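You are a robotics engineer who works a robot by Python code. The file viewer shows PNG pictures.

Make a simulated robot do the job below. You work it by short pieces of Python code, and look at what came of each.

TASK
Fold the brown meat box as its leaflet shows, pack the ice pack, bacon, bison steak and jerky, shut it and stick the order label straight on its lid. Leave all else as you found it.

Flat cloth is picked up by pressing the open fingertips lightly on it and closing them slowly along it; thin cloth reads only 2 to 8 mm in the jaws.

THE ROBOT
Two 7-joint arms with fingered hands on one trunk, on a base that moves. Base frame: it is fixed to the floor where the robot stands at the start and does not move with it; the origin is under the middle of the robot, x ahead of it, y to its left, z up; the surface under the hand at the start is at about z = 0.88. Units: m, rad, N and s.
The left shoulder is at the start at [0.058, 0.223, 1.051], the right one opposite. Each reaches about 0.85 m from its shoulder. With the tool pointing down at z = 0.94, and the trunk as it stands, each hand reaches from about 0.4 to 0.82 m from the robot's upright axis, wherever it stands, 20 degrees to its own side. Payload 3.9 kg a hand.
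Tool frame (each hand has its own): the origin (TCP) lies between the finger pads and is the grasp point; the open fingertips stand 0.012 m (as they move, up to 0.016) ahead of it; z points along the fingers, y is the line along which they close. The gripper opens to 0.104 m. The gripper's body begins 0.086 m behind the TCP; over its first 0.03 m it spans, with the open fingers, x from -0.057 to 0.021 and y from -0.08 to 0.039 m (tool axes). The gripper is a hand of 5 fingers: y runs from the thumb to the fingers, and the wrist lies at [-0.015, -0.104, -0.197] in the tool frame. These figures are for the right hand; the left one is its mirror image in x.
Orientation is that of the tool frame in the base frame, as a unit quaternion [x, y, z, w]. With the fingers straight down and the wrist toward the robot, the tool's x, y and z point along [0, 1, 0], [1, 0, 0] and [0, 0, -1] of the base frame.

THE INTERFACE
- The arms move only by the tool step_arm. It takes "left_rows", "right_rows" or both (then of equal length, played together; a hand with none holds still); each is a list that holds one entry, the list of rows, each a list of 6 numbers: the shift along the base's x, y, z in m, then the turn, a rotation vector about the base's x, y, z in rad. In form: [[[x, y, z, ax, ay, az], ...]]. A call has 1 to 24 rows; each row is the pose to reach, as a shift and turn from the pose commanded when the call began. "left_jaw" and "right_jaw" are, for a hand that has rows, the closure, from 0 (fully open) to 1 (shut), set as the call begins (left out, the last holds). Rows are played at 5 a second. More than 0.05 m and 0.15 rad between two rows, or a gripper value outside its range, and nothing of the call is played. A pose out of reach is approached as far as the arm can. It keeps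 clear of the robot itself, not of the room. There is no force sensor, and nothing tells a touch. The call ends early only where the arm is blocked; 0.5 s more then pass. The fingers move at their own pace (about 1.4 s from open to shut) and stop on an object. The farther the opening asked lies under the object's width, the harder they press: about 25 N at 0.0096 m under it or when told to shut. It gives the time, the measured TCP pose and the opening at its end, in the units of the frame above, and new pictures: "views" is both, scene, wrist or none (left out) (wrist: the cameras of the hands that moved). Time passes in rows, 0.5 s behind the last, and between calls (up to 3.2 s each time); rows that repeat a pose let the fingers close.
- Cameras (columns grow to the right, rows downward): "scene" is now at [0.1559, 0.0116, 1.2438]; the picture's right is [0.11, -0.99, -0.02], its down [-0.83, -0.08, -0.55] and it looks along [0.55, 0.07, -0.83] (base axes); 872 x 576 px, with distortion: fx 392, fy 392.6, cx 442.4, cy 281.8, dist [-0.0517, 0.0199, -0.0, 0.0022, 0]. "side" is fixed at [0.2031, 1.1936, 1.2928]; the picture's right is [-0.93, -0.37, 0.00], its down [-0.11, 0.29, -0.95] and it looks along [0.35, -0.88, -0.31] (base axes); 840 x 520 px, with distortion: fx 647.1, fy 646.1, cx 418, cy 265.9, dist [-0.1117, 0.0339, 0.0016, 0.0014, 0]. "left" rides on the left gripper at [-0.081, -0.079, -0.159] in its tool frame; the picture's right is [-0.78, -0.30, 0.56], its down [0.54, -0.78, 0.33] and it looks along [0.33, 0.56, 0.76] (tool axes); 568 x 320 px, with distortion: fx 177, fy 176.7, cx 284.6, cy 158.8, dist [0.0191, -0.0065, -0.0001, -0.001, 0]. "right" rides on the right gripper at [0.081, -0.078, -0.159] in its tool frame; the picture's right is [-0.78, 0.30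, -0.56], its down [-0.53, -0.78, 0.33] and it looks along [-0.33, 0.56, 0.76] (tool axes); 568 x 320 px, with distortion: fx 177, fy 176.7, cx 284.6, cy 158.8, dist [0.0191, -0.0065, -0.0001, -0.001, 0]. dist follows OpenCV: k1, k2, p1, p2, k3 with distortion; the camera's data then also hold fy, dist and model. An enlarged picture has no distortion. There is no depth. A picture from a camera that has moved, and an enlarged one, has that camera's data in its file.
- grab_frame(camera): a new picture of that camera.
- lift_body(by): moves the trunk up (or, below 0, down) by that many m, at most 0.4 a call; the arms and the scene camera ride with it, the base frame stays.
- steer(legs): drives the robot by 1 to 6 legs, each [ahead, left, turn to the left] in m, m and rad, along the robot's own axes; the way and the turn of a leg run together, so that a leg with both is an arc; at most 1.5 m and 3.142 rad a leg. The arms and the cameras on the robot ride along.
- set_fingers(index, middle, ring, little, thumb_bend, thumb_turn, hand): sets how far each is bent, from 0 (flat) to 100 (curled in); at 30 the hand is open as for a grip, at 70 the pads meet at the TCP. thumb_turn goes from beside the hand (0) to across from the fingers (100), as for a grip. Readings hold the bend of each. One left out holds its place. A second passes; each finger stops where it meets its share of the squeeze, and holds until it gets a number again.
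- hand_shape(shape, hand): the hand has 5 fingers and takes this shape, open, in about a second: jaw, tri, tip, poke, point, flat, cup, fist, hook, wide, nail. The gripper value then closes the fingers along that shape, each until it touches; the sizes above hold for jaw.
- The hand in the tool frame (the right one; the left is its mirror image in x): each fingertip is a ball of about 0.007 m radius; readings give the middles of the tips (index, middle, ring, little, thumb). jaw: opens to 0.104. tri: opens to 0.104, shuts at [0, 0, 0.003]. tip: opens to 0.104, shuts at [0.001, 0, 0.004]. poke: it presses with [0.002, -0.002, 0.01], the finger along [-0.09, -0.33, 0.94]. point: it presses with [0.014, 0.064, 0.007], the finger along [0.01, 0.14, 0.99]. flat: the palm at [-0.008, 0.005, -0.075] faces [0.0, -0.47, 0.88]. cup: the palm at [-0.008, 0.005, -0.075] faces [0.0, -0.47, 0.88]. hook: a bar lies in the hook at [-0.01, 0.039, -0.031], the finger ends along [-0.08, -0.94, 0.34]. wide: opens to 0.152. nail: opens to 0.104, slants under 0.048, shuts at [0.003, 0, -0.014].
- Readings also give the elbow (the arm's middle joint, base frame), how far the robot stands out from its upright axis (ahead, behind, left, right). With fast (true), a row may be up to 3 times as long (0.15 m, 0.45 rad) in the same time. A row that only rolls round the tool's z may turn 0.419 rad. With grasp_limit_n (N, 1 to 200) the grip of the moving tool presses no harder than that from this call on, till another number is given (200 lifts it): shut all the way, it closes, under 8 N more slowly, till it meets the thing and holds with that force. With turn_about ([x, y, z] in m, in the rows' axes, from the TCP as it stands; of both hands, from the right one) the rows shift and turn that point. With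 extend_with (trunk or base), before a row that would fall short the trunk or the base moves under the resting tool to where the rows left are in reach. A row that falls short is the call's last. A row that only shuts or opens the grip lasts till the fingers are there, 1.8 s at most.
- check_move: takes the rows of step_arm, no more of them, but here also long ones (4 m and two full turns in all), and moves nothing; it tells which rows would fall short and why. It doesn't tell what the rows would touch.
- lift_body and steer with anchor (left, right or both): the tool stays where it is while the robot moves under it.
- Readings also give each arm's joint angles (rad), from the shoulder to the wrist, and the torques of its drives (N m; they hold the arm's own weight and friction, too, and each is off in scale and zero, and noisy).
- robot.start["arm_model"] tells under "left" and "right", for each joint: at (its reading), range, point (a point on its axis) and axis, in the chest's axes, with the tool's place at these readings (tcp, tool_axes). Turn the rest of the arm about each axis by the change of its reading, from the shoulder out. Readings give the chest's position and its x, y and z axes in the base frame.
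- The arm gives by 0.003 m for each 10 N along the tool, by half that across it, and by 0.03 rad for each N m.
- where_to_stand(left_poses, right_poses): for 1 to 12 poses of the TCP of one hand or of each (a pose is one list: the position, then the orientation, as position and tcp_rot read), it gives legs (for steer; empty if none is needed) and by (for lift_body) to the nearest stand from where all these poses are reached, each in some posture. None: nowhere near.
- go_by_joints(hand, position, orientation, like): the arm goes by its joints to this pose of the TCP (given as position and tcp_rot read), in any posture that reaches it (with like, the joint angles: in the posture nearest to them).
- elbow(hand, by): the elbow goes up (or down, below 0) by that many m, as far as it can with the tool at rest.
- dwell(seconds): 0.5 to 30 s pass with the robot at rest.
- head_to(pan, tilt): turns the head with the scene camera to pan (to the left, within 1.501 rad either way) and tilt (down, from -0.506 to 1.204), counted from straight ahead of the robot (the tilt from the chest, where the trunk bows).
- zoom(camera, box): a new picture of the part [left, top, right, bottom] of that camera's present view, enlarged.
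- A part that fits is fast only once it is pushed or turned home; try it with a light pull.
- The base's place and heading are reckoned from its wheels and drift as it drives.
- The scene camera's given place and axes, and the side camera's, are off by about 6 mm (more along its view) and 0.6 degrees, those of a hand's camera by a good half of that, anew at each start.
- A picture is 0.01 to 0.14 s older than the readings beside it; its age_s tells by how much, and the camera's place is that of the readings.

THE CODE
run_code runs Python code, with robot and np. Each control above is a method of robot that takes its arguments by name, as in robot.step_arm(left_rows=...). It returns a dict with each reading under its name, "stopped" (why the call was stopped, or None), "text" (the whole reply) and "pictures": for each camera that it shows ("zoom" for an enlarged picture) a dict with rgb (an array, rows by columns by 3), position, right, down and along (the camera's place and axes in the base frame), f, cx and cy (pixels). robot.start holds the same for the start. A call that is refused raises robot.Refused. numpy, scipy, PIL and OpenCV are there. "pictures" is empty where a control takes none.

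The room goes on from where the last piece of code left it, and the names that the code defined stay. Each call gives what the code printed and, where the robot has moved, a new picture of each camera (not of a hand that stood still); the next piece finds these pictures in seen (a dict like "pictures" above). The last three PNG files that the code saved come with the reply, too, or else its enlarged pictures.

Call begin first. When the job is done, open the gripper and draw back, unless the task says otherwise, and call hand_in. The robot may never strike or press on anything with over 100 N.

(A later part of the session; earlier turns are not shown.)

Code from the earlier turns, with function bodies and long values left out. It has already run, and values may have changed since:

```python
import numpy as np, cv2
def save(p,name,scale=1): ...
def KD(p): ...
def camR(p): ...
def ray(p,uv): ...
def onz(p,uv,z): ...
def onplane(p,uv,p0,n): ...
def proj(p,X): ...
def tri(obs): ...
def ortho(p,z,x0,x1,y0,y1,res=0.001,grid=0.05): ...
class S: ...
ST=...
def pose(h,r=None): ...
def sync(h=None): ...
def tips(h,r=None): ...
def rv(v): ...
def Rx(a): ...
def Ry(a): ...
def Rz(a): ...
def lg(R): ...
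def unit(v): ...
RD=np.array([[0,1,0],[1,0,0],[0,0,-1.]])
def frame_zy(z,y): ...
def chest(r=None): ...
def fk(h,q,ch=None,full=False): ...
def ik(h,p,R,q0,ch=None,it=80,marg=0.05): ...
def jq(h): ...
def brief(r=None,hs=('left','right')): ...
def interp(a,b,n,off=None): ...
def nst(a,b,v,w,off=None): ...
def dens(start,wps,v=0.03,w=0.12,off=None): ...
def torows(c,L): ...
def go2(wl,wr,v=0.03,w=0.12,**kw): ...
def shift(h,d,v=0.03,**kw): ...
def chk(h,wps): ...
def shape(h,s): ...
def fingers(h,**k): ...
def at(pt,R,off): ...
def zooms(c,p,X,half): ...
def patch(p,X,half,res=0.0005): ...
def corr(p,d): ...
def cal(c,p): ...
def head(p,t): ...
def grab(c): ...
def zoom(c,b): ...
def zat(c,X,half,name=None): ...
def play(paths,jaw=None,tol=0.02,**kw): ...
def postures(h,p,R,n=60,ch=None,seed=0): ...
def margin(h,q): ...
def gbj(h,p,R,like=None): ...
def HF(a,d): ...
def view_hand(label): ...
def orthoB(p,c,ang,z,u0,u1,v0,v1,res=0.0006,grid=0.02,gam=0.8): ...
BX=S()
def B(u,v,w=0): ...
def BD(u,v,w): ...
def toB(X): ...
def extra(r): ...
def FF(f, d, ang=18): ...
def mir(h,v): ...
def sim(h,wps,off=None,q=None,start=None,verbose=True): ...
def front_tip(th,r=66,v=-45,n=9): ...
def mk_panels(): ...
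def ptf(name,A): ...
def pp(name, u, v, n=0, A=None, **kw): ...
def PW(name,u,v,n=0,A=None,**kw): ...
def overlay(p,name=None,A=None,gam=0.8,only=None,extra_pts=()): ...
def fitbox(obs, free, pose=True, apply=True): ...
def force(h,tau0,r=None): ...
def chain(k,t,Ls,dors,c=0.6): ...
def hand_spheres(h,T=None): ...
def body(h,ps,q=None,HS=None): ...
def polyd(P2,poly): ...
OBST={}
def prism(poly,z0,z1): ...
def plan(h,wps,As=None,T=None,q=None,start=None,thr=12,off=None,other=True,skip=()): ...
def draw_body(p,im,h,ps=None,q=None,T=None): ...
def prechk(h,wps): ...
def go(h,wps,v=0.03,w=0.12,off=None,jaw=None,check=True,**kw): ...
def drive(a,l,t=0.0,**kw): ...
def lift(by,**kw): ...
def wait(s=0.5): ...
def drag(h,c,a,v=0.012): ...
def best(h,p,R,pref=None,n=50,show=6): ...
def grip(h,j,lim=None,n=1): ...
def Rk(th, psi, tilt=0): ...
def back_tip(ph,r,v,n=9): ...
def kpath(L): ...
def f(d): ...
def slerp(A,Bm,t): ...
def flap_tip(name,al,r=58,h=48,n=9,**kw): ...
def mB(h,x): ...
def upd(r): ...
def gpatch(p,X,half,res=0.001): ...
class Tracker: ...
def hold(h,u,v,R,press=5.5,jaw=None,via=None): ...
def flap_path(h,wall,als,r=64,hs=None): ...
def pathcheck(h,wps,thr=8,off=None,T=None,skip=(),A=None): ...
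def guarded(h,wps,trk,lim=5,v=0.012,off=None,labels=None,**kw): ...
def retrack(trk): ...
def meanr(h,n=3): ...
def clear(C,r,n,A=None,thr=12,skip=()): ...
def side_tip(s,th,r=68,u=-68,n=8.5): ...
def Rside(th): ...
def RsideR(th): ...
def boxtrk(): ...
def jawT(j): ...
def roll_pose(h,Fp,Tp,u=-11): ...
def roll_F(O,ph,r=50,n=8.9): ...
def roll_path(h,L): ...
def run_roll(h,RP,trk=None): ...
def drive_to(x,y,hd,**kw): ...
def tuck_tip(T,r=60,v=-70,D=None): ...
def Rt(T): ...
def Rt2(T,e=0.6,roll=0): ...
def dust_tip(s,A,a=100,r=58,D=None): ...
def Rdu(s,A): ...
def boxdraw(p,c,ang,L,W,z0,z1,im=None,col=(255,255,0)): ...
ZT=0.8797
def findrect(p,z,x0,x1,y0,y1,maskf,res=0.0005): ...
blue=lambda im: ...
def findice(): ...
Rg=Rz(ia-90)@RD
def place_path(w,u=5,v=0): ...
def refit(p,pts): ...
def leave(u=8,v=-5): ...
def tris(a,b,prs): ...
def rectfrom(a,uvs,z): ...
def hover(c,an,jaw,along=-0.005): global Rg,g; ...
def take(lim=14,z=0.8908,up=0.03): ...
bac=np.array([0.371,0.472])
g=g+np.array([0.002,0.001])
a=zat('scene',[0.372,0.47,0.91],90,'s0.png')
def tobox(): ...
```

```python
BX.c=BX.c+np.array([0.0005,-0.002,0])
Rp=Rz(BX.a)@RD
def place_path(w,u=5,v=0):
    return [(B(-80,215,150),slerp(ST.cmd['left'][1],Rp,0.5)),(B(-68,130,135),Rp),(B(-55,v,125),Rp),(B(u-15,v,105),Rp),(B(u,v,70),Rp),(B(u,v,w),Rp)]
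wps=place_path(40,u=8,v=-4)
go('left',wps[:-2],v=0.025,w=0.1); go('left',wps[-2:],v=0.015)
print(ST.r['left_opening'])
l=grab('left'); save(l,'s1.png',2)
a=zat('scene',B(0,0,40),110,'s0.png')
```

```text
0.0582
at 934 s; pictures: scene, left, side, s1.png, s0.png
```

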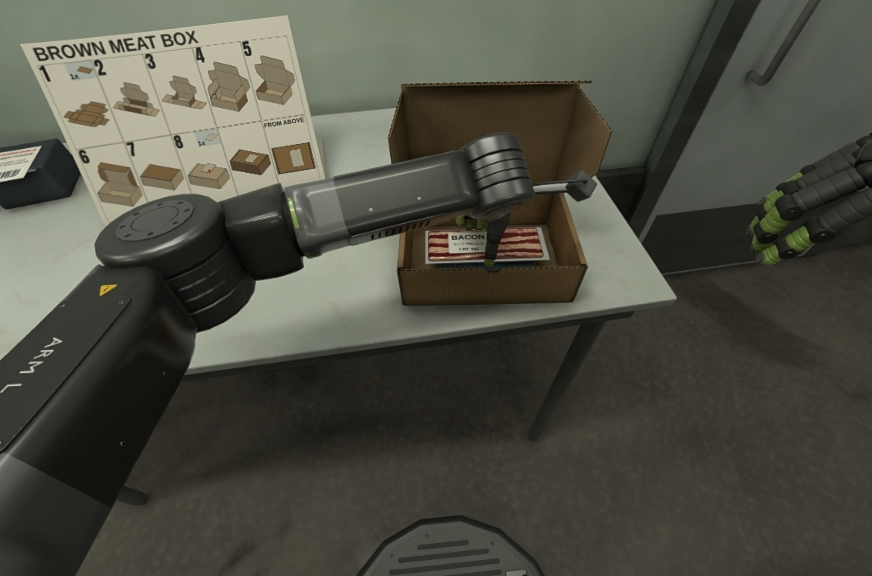

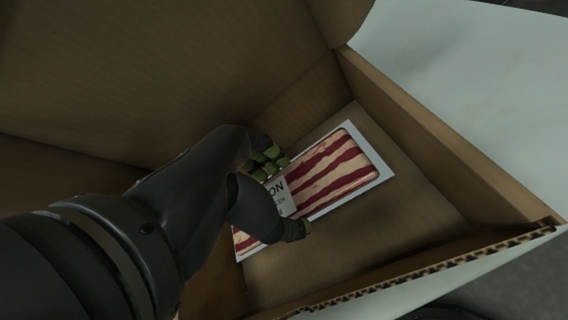

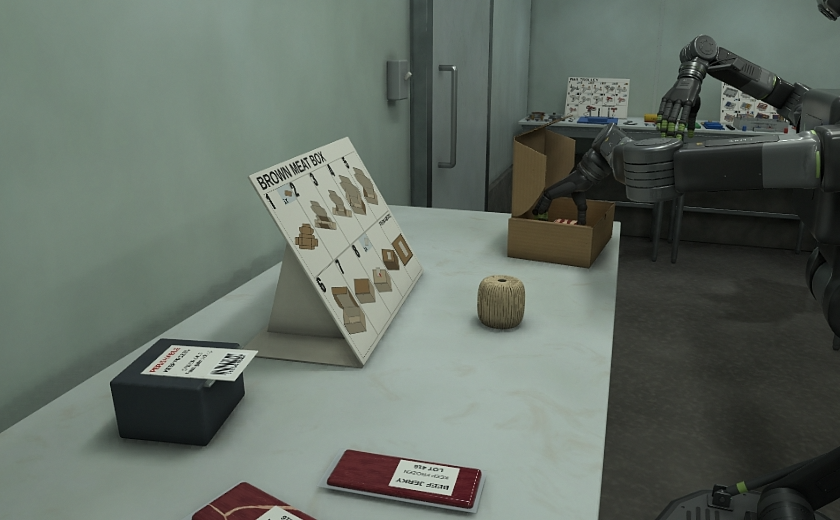

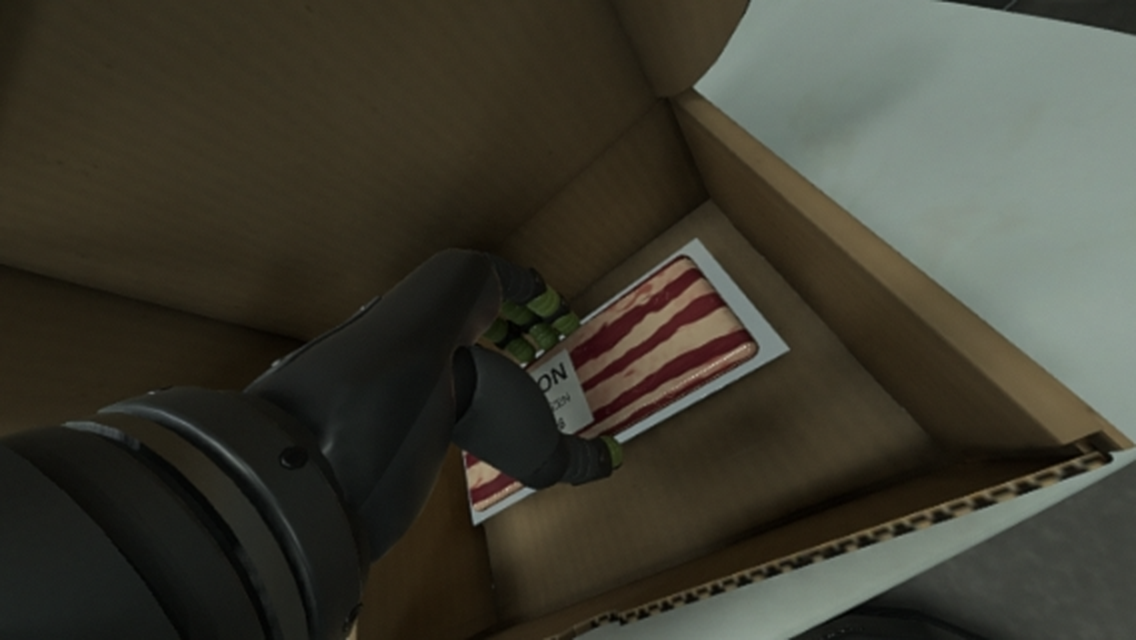

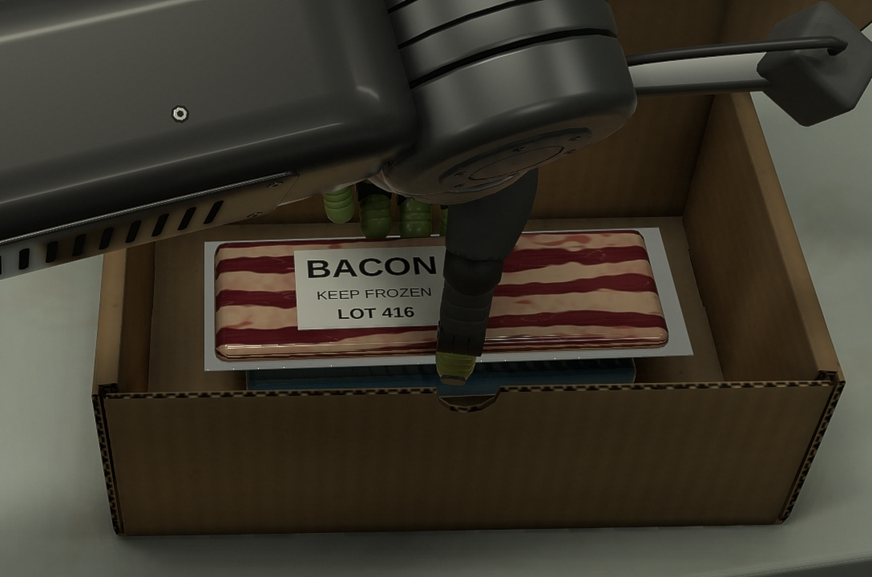

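```python
go('left',[(B(6,-4,25.5),Rp)],v=0.005); brief(hs=['left'])
grip('left',0.22,n=4)
leave(6,-4)
a=zat('scene',B(0,0,40),110,'s0.png')
shift('left',[-0.06,0.18,0.05])
drive_to(-0.07,0.60,0.0)
p=head(0.25,0.8)
```

```text
left p [ 0.4077 -0.2215  0.9088] err mm [0.7 1.6 0.8] deg [ 0.1  0.1 -0.3] open 0.0582 q [ 1.44  0.   -1.55  1.34  0.78 -1.36  1.32] elb [0.22 0.09 1.12]
grip left 0.0812 [39.0, 39.0, 39.0, 42.0, 39.0, 99.0]
drive None [-0.0851, 0.5934, 0.024] []
at 949 s; pictures: scene, right, left, side, s0.png
```

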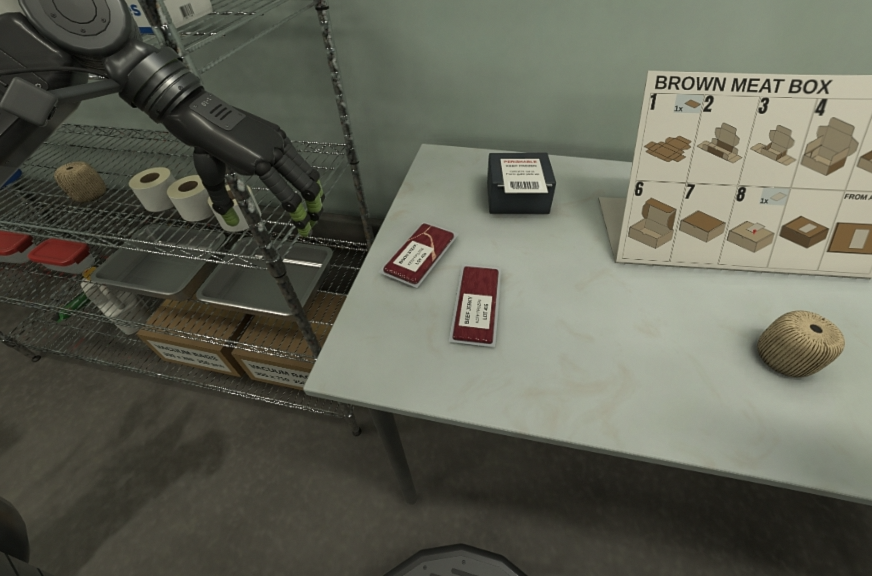

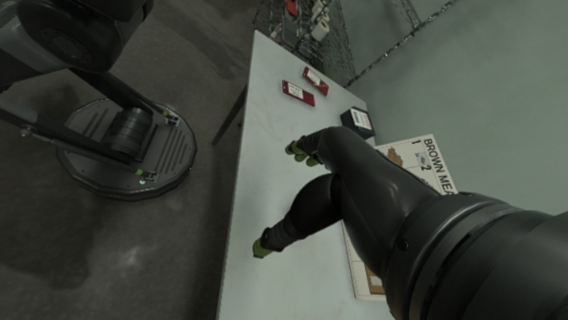

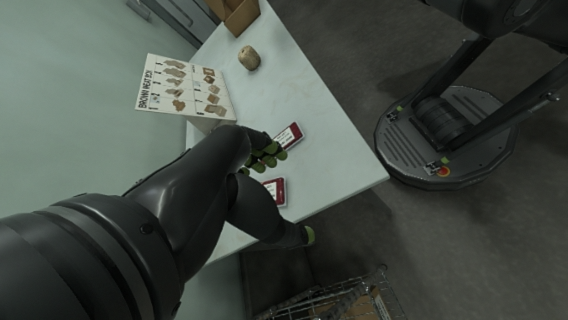

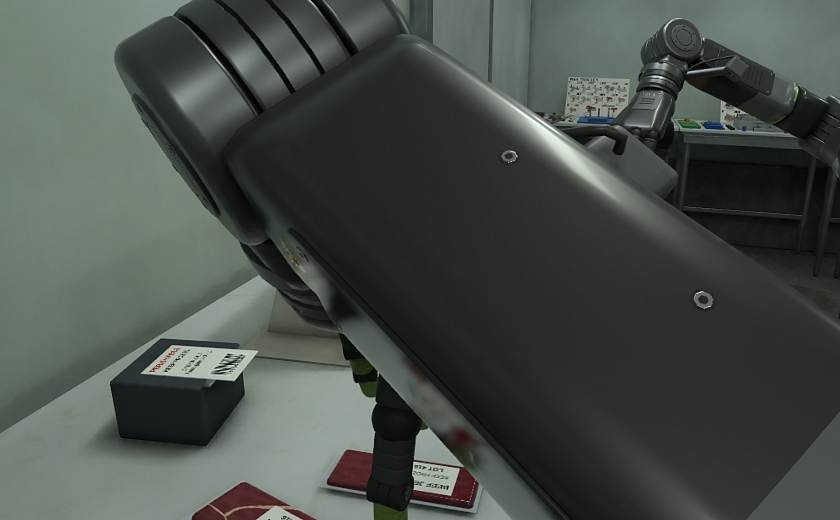

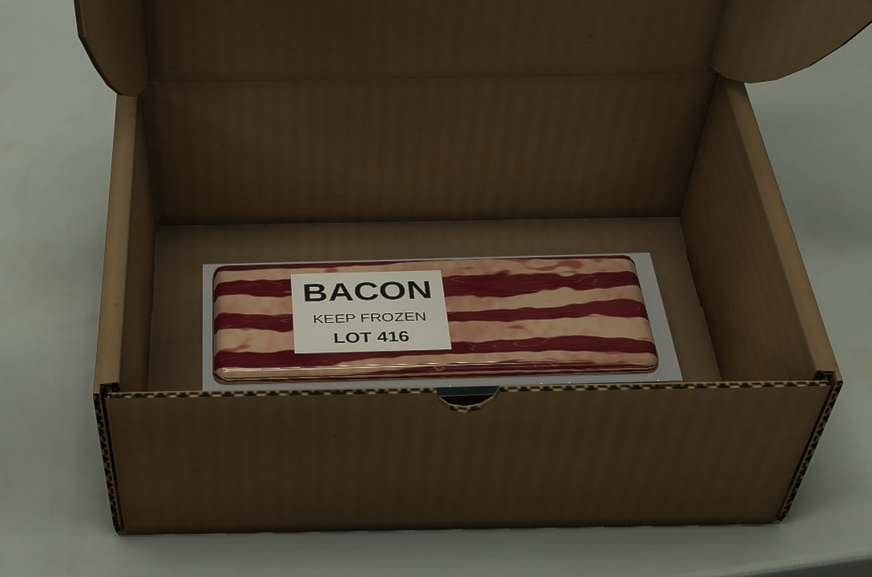

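```python
brief()
print('post foot',onz(p,(357,433),0),'other',onz(p,(37,360),0)); print('table corner',onz(p,(305,391),ZT),onz(p,(422,144),ZT))
print(ST.r['stands out'] if 'stands out' in ST.r else [k for k in ST.r if 'stand' in k])
go('left',[(np.array([0.33,0.66,1.06]),Rz(-100)@RD)])
l=zat('left',[0.50,0.79,0.89],90,'s1.png')
go('left',[(np.array([0.28,0.60,1.06]),Rz(-100)@RD)]) if 0 else None
a=zat('scene',[0.48,0.76,0.89],100,'s0.png')
```

```text
left p [0.301  0.9213 1.0894] err mm [ 1.2  0.4 -0.6] deg [0. 0. 0.] open 0.0812 q [ 1.44  1.26 -0.99  1.72  2.13 -1.62 -0.9 ] elb [0.05 1.13 1.16]
right p [0.2189 0.2269 1.1118] err mm [-1.5  0.2 -0.7] deg [-0.1  0.  -0. ] open 0.1039 q [ 1.27  1.67 -0.79  1.96  2.28 -1.54 -0.83] elb [-0.06  0.04  1.19]
post foot [0.4288 1.0902 0.    ] other [0.3316 2.5464 0.    ]
table corner [0.1972 0.8826 0.8797] [0.8719 0.9317 0.8797]
[0.453, 0.375, 0.599, 0.614]
at 952 s; pictures: scene, left, side, s1.png, s0.png
```

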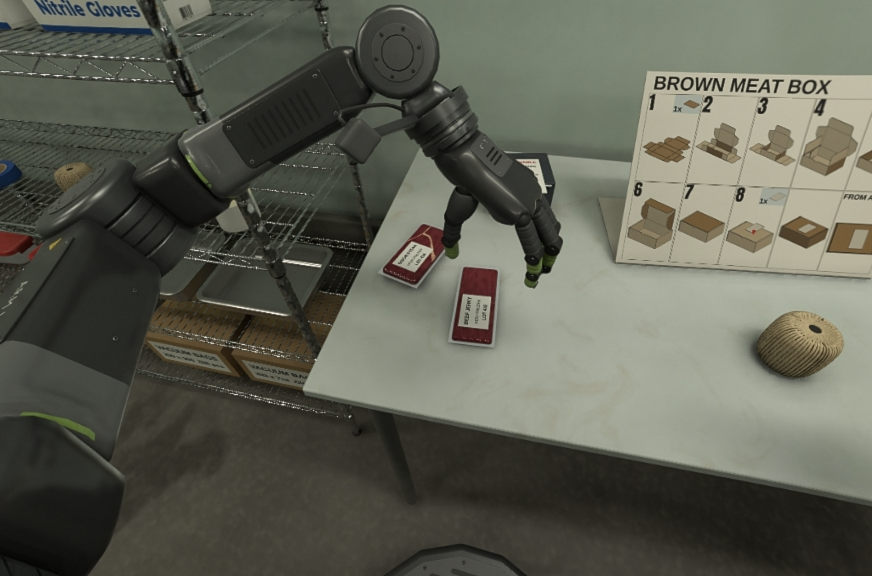

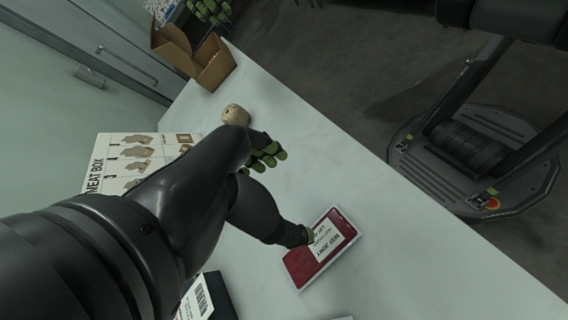

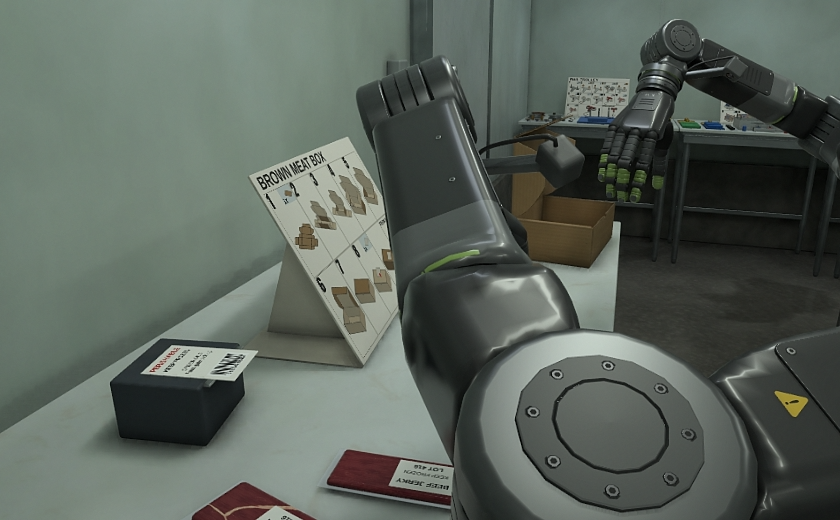

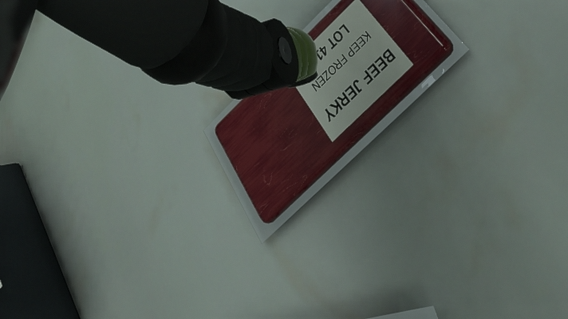

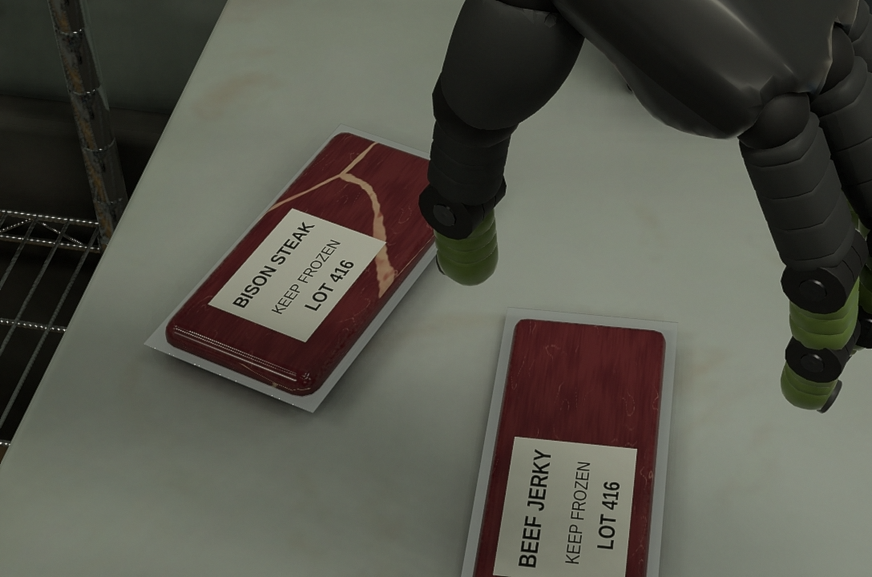

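```python
OBST['shelf']=prism([(0.41,1.075),(0.95,1.10),(0.9,2.6),(0.31,2.6)],0,2)
OBST['disp']=prism([(0.64,0.57),(0.80,0.57),(0.80,0.73),(0.64,0.73)],0.87,0.965)
print(rectfrom(a,[(340,126),(470,158),(314,412),(145,345)],0.888))
w1=[(np.array([0.43,0.80,1.04]),Rz(-100)@RD)]
plan('left',w1+[(np.array([0.50,0.80,0.89]),Rz(-104)@RD)],thr=5)
print(np.round(fk('left',ik('left',np.array([0.50,0.80,0.89]),Rz(-104)@RD,jq('left'))[0],full=True)[2],2))
go('left',w1)
l=zat('left',[0.50,0.80,0.89],90,'s1.png')
```

```text
(array([0.4926, 0.8135]), np.float64(-9.839730208698608), np.float64(0.15407142969558754), np.float64(0.0695950566984284))
0 [ 1.5  0.7 -1.1  1.2  2.  -1.7 -1.2] m0.35   
1 [ 1.4  0.4 -1.2  0.5  1.9 -1.6 -1.7] m0.37  table:idxT -1,thT -1,midT -0 
[[-0.06  0.74  1.17]
 [-0.07  0.81  1.17]
 [ 0.02  0.85  1.15]
 [ 0.24  0.92  1.11]
 [ 0.34  0.92  1.1 ]
 [ 0.54  0.9   1.09]
 [ 0.53  0.87  1.04]]
at 954 s; pictures: scene, left, side, s1.png
```

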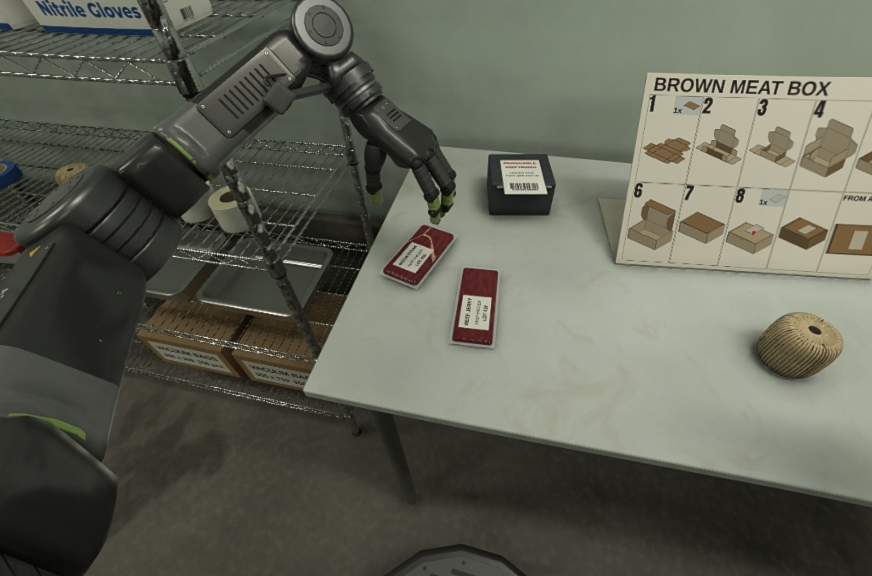

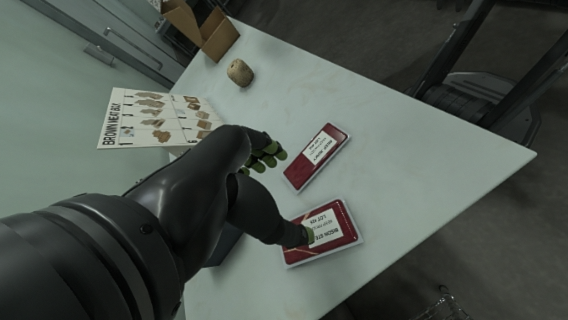

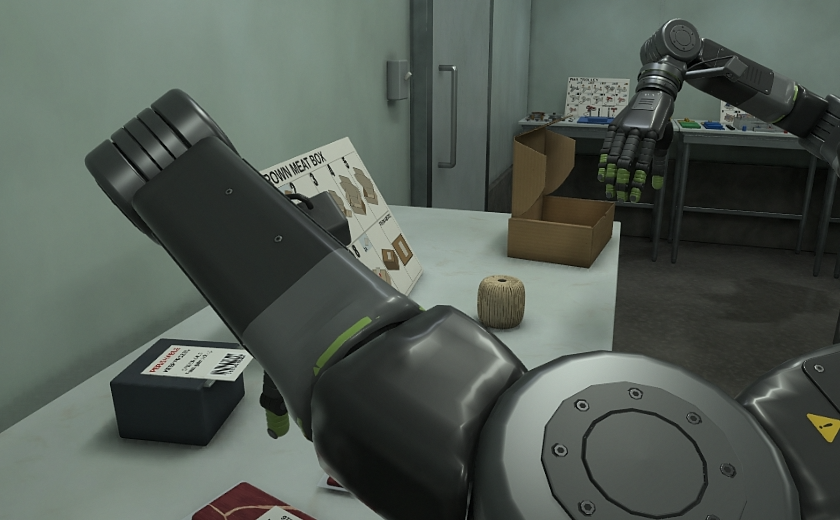

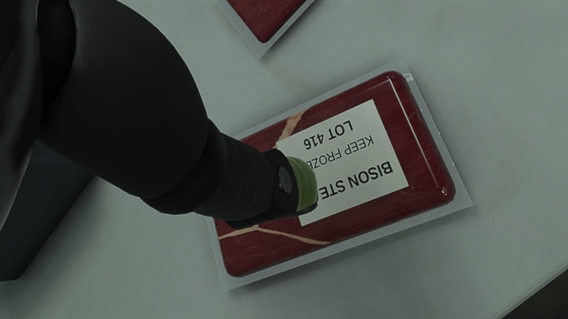

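```python
Lq=tris(a,l,[((208,303),(409,186)),((306,342),(373,99))])
Fq=tris(a,l,[((145,345),(474,205)),((314,412),(404,59)),((340,126),(221,292))])
zf=Fq[:,2].mean()
P=np.array([onz(a,u,zf) for u in [(145,345),(314,412),(340,126)]])[:,:2]
e=P[2]-P[0]; print((P[1]+P[2])/2,np.degrees(np.arctan2(e[1],e[0])),np.linalg.norm(e),np.linalg.norm(P[1]-P[0]))
P=Fq[:,:2]; e=P[2]-P[0]; print((P[1]+P[2])/2,np.degrees(np.arctan2(e[1],e[0])),np.linalg.norm(e),np.linalg.norm(P[1]-P[0]))
```

```text
[0.4468 0.8465 0.8937] 0.0011  scene only [0.4478 0.8459]
[0.4364 0.8019 0.8935] 0.0011  scene only [0.4375 0.8014]
[0.428  0.8676 0.8833] 0.0012  scene only [0.4289 0.8668]
[0.4113 0.7914 0.8829] 0.0014  scene only [0.4126 0.7906]
[0.5785 0.8334 0.8826] 0.0003  scene only [0.5782 0.8335]
[0.4952 0.812 ] -12.758964232601787 0.15235158547168354 0.07816118723283587
[0.4949 0.8124] -12.784434809774945 0.15437649791156727 0.07793232595268398
at 954 s; pictures: none, as the robot has not moved
```

```python
drive(0.035,0,0)
stk=np.array([0.495,0.812])
hover(stk,-12.8,0.13)
a=zat('scene',[0.495,0.812,0.885],90); save(boxdraw(a,stk,-12.8,0.153,0.078,0.883,0.883),'s0.png')
brief(hs=['left'])
```

```text
drive None [-0.047, 0.5969, 0.02] []
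0 [ 1.4  0.6 -1.1  1.   1.9 -1.7 -1.3] m0.33   
1 [ 1.3  0.6 -1.2  1.   1.9 -1.6 -1.4] m0.37   
2 [ 1.3  0.6 -1.2  1.   1.9 -1.5 -1.5] m0.48   
[[0.4721 0.7622 0.911 ]
 [0.4895 0.7595 0.9105]
 [0.502  0.8642 0.9124]] 0.0907
left p [0.4902 0.8117 0.915 ] err mm [ 0.1 -0.2  0. ] deg [-0.  -0.2  0.2] open 0.0907 q [ 1.31  0.61 -1.15  1.03  1.87 -1.56 -1.44] elb [0.24 1.   1.1 ]
at 959 s; pictures: scene, right, left, side, s0.png
```

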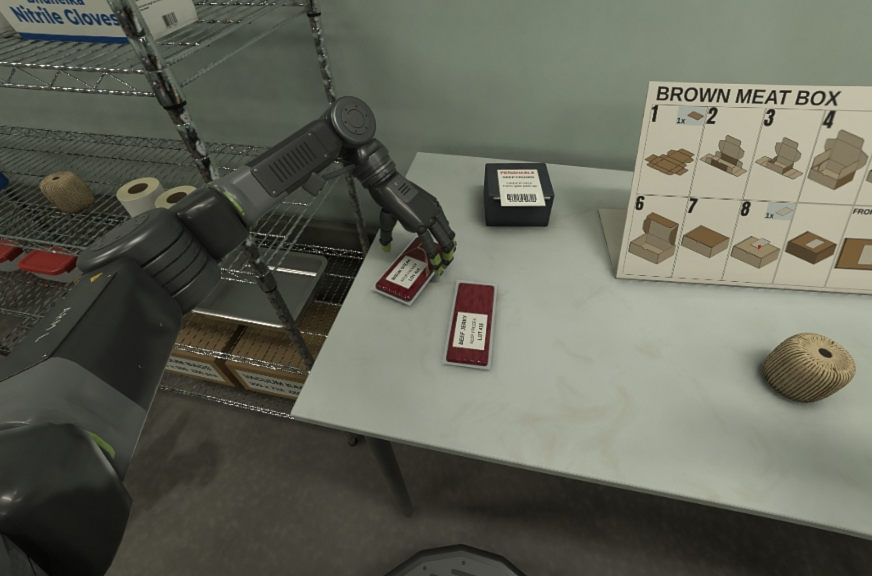

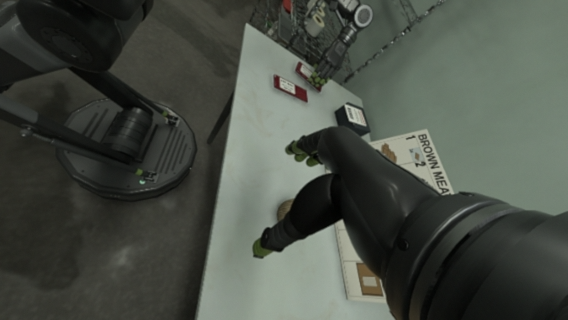

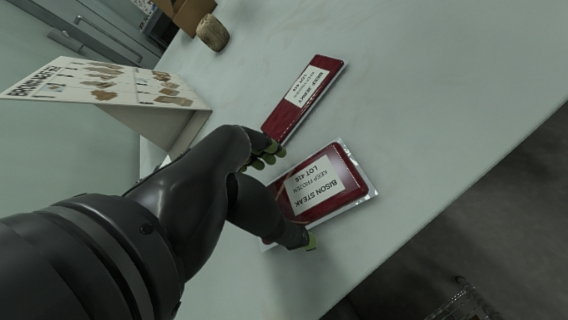

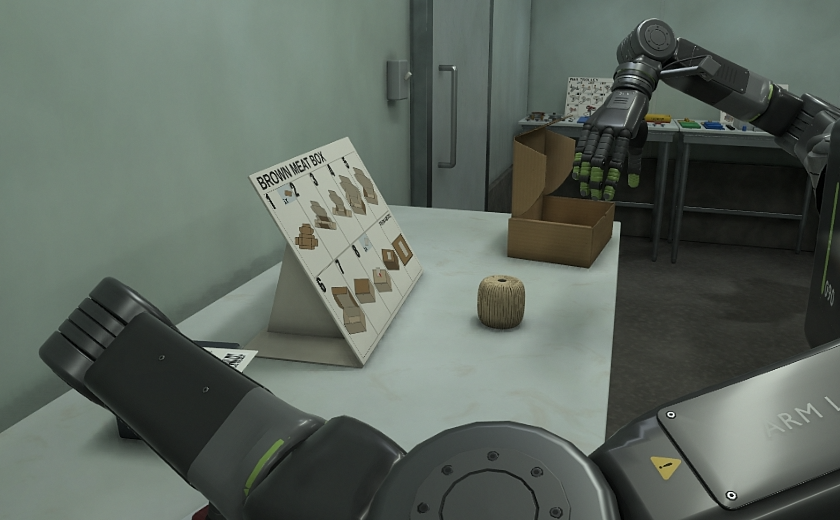

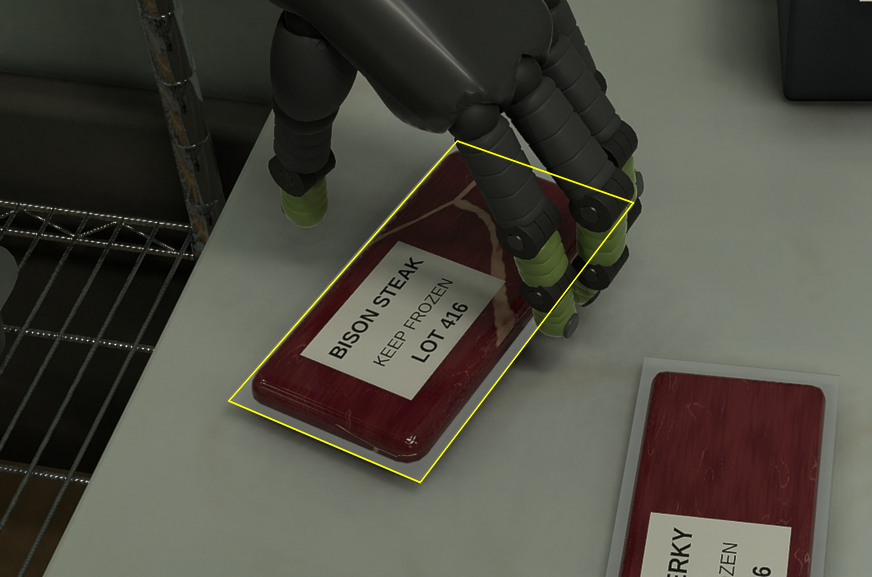

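```python
take(z=0.8915)
a=zat('scene',[0.495,0.812,0.91],90,'s0.png'); save(grab('left'),'s1.png',2)
```

```text
[[0.4712 0.7622 0.8886]
 [0.4886 0.7595 0.8881]
 [0.5011 0.8642 0.8902]]
grip left 0.0652 [45.0, 45.0, 45.0, 50.0, 45.0, 99.0]
[[0.4748 0.7745 0.8888]
 [0.4908 0.7703 0.8898]
 [0.4967 0.851  0.8888]]
0.0652
at 963 s; pictures: scene, left, side, s0.png, s1.png
```

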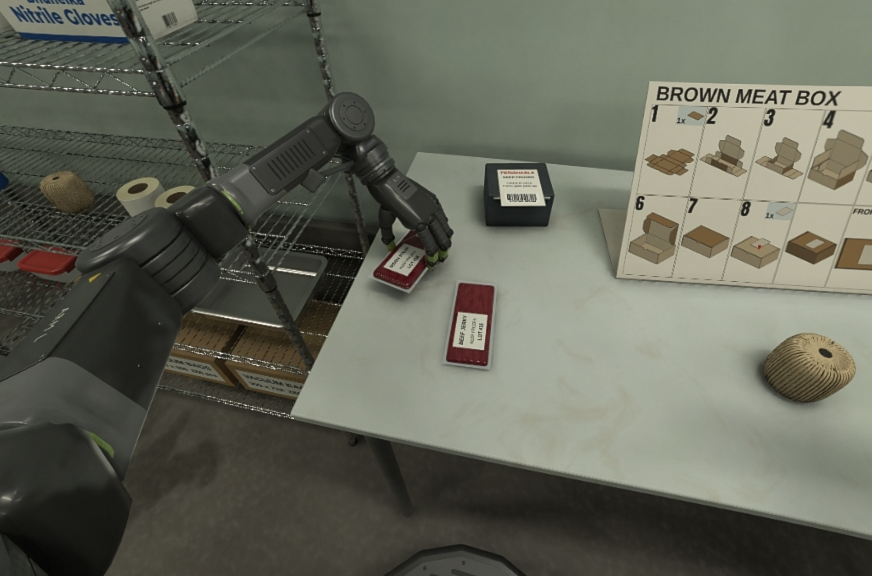

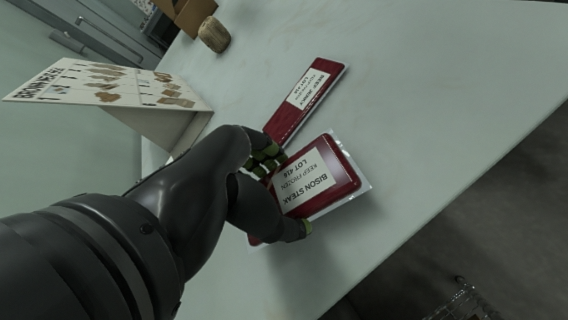

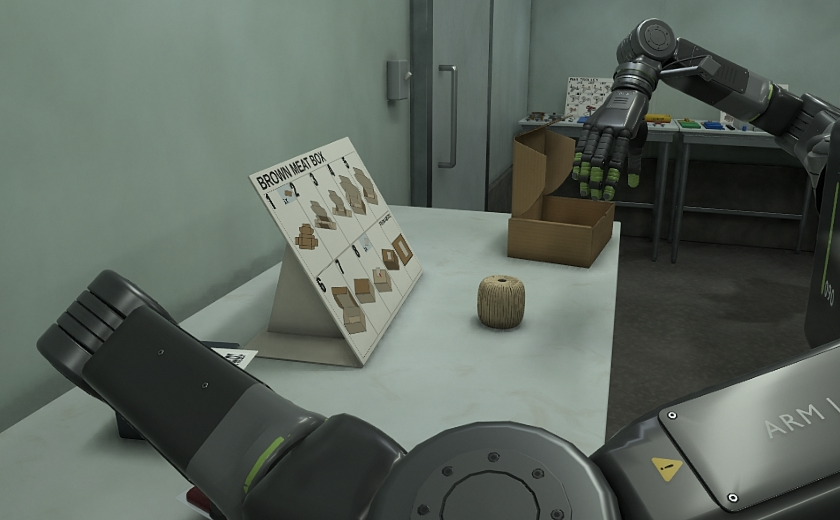

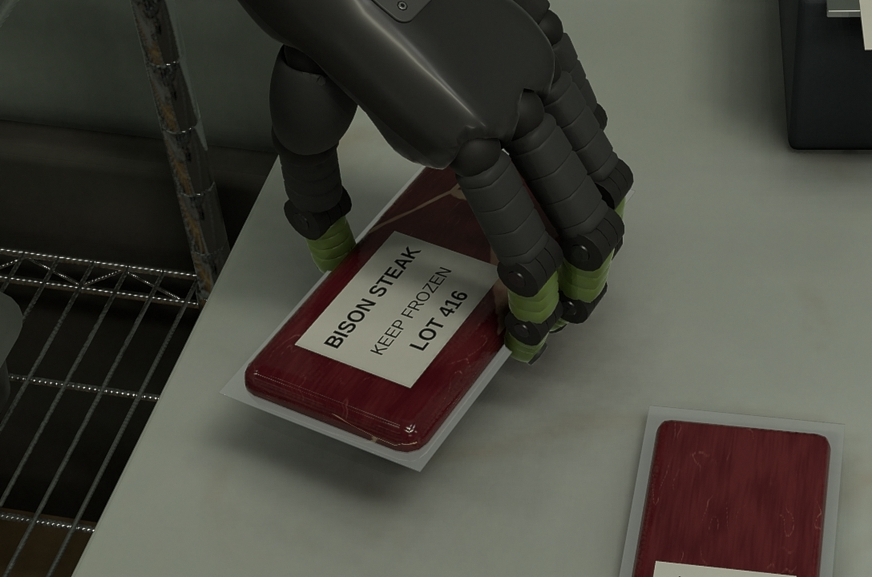

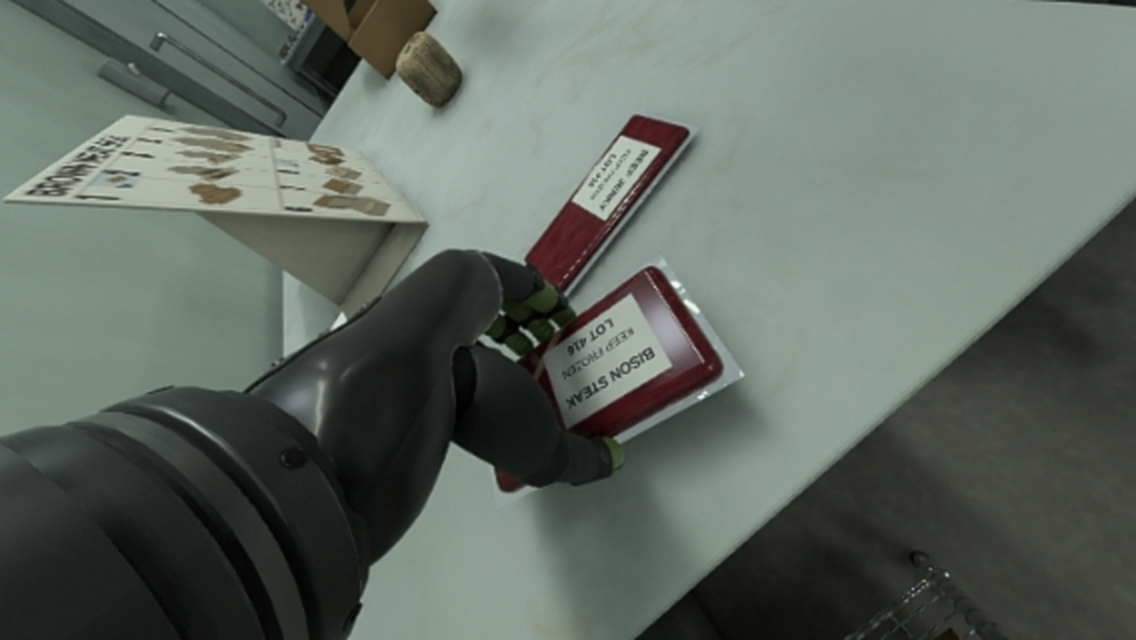

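```python
p=tobox()
```

```text
open 0.065
drive None [-0.1281, -0.1195, 0.014] []
open 0.0642
at 971 s; pictures: scene, right, left, side, s0.png
```

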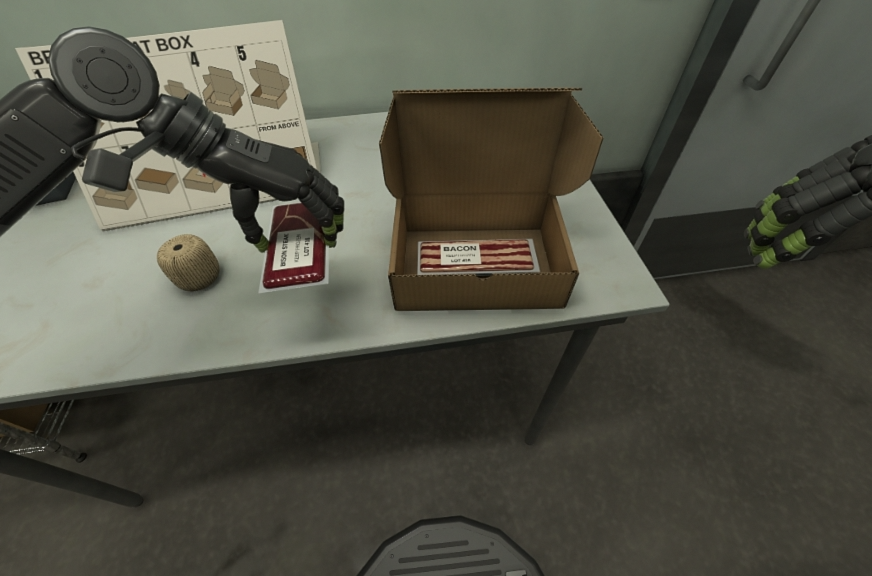

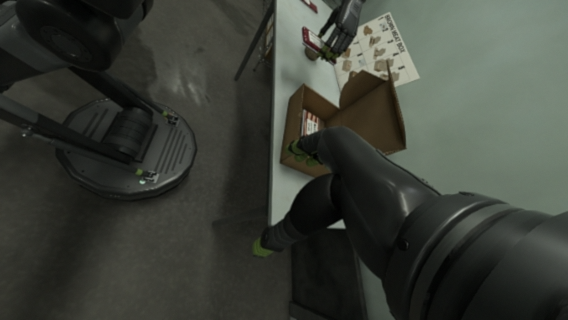

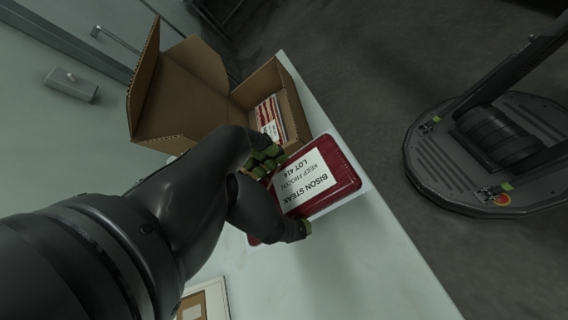

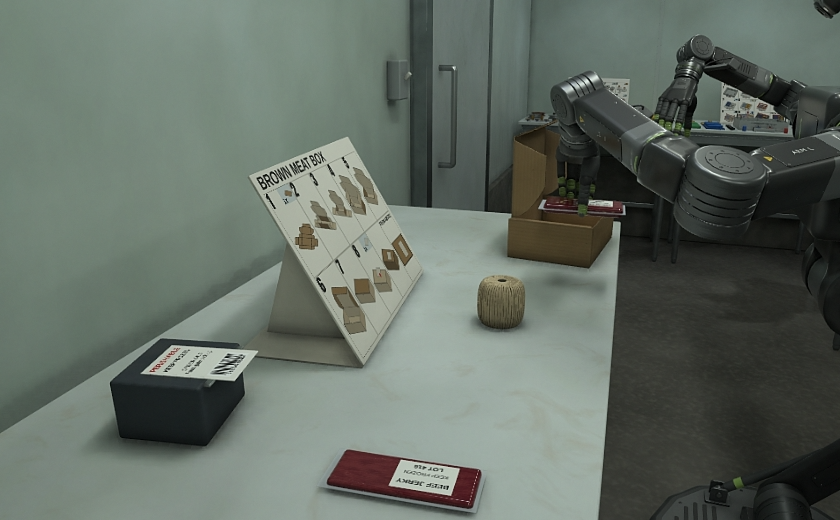

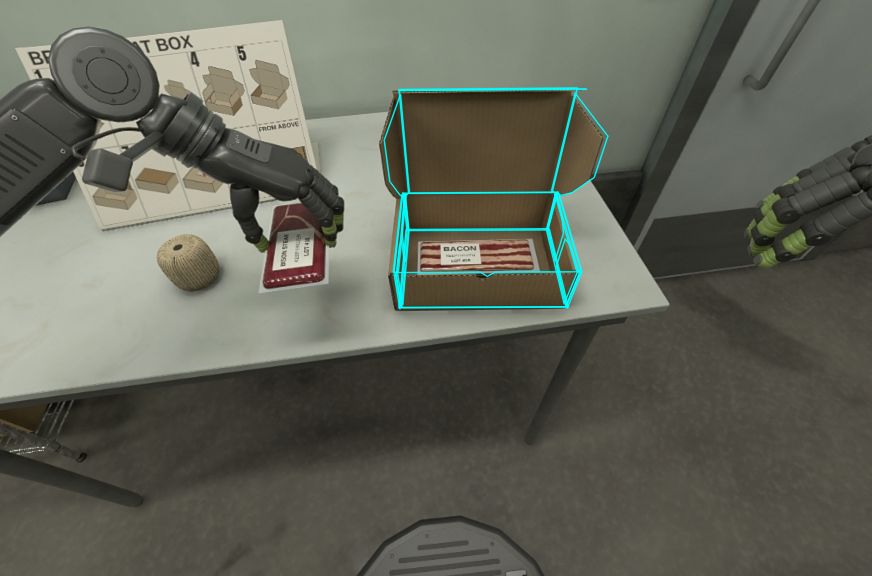

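```python
refit(p,[(390,274),(577,273),(394,310),(565,308),None,None])
Rp=Rz(BX.a)@RD
wps=place_path(48,u=6,v=-4)
go('left',wps[:-2],v=0.025,w=0.1); go('left',wps[-2:],v=0.015)
print(ST.r['left_opening'])
l=grab('left'); save(l,'s1.png',2)
a=zat('scene',B(0,0,40),110,'s0.png')
```

```text
fit {} [ 0.3981 -0.2124  0.8825] -4.76 res [0.9 0.8 1.1 0.6]
0.0642
at 979 s; pictures: scene, left, side, s1.png, s0.png
```

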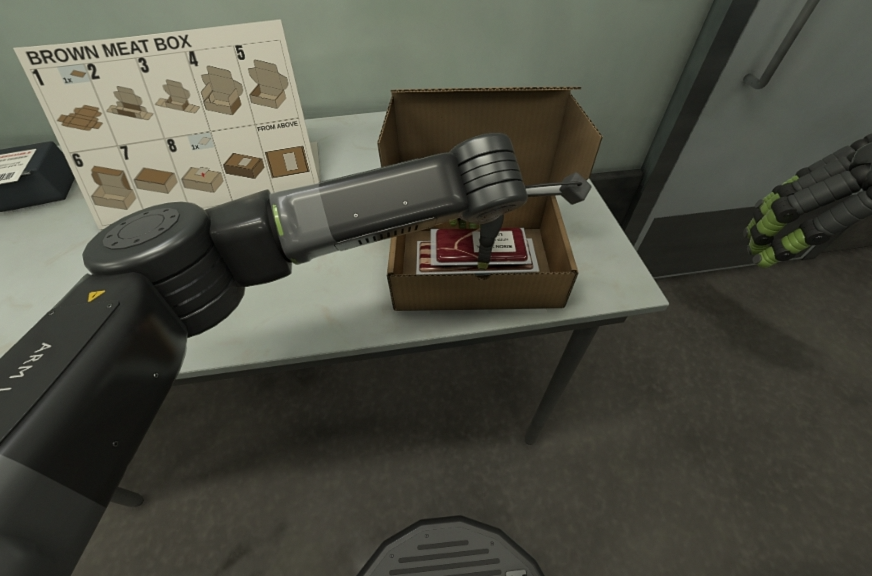

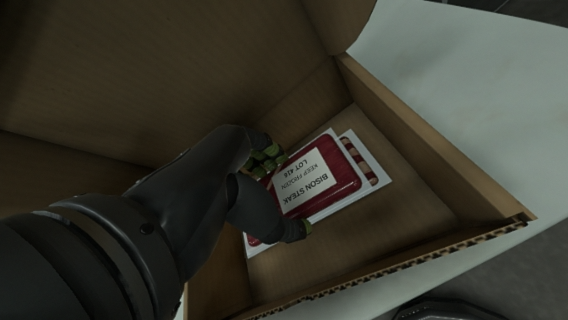

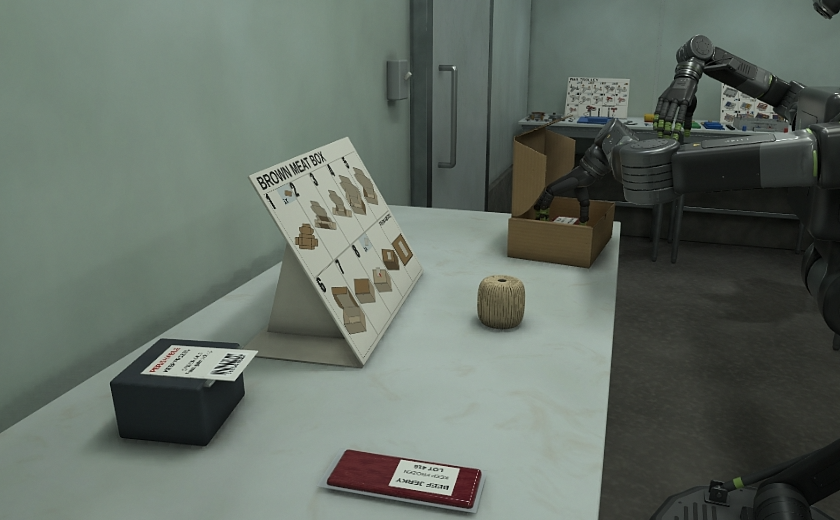

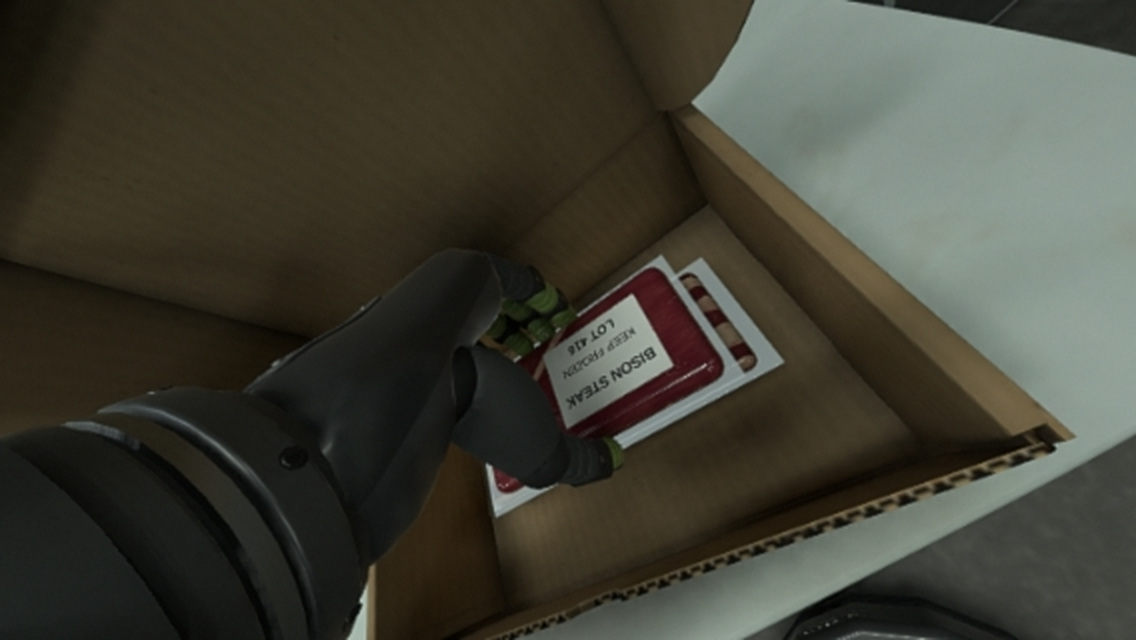

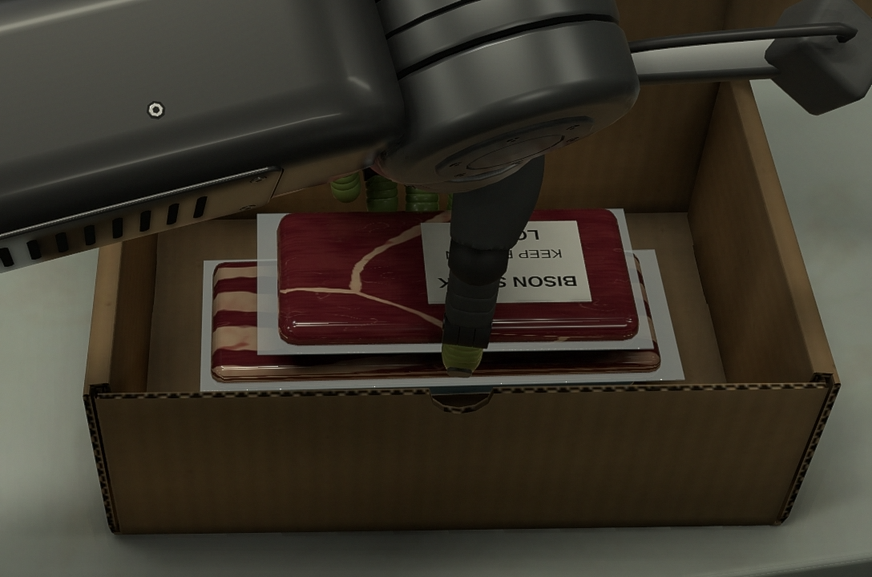

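```python
go('left',[(B(5,-2,36.5),Rp)],v=0.005); brief(hs=['left'])
grip('left',0.16,n=4)
leave(5,-2)
a=zat('scene',B(0,0,40),110,'s0.png')
shift('left',[-0.03,0.0,0.03])
drive_to(-0.09,0.40,0.0)
p=head(0.4,0.8)
a=zat('scene',[0.41,0.68,0.885],80,'s1.png'); b=zat('side',[0.41,0.68,0.885],110,'s2.png')
```

```text
left p [ 0.4014 -0.2168  0.9221] err mm [-1.5 -2.   3.1] deg [ 0.2 -0.1  0.1] open 0.0643 q [ 1.41  0.04 -1.49  1.43  0.74 -1.43  1.3 ] elb [0.22 0.1  1.11]
grip left 0.0871 [36.0, 36.0, 37.0, 36.0, 37.0, 98.0]
drive None [-0.0837, 0.3969, -0.02] []
at 991 s; pictures: scene, right, left, side, s0.png, s1.png, s2.png
```

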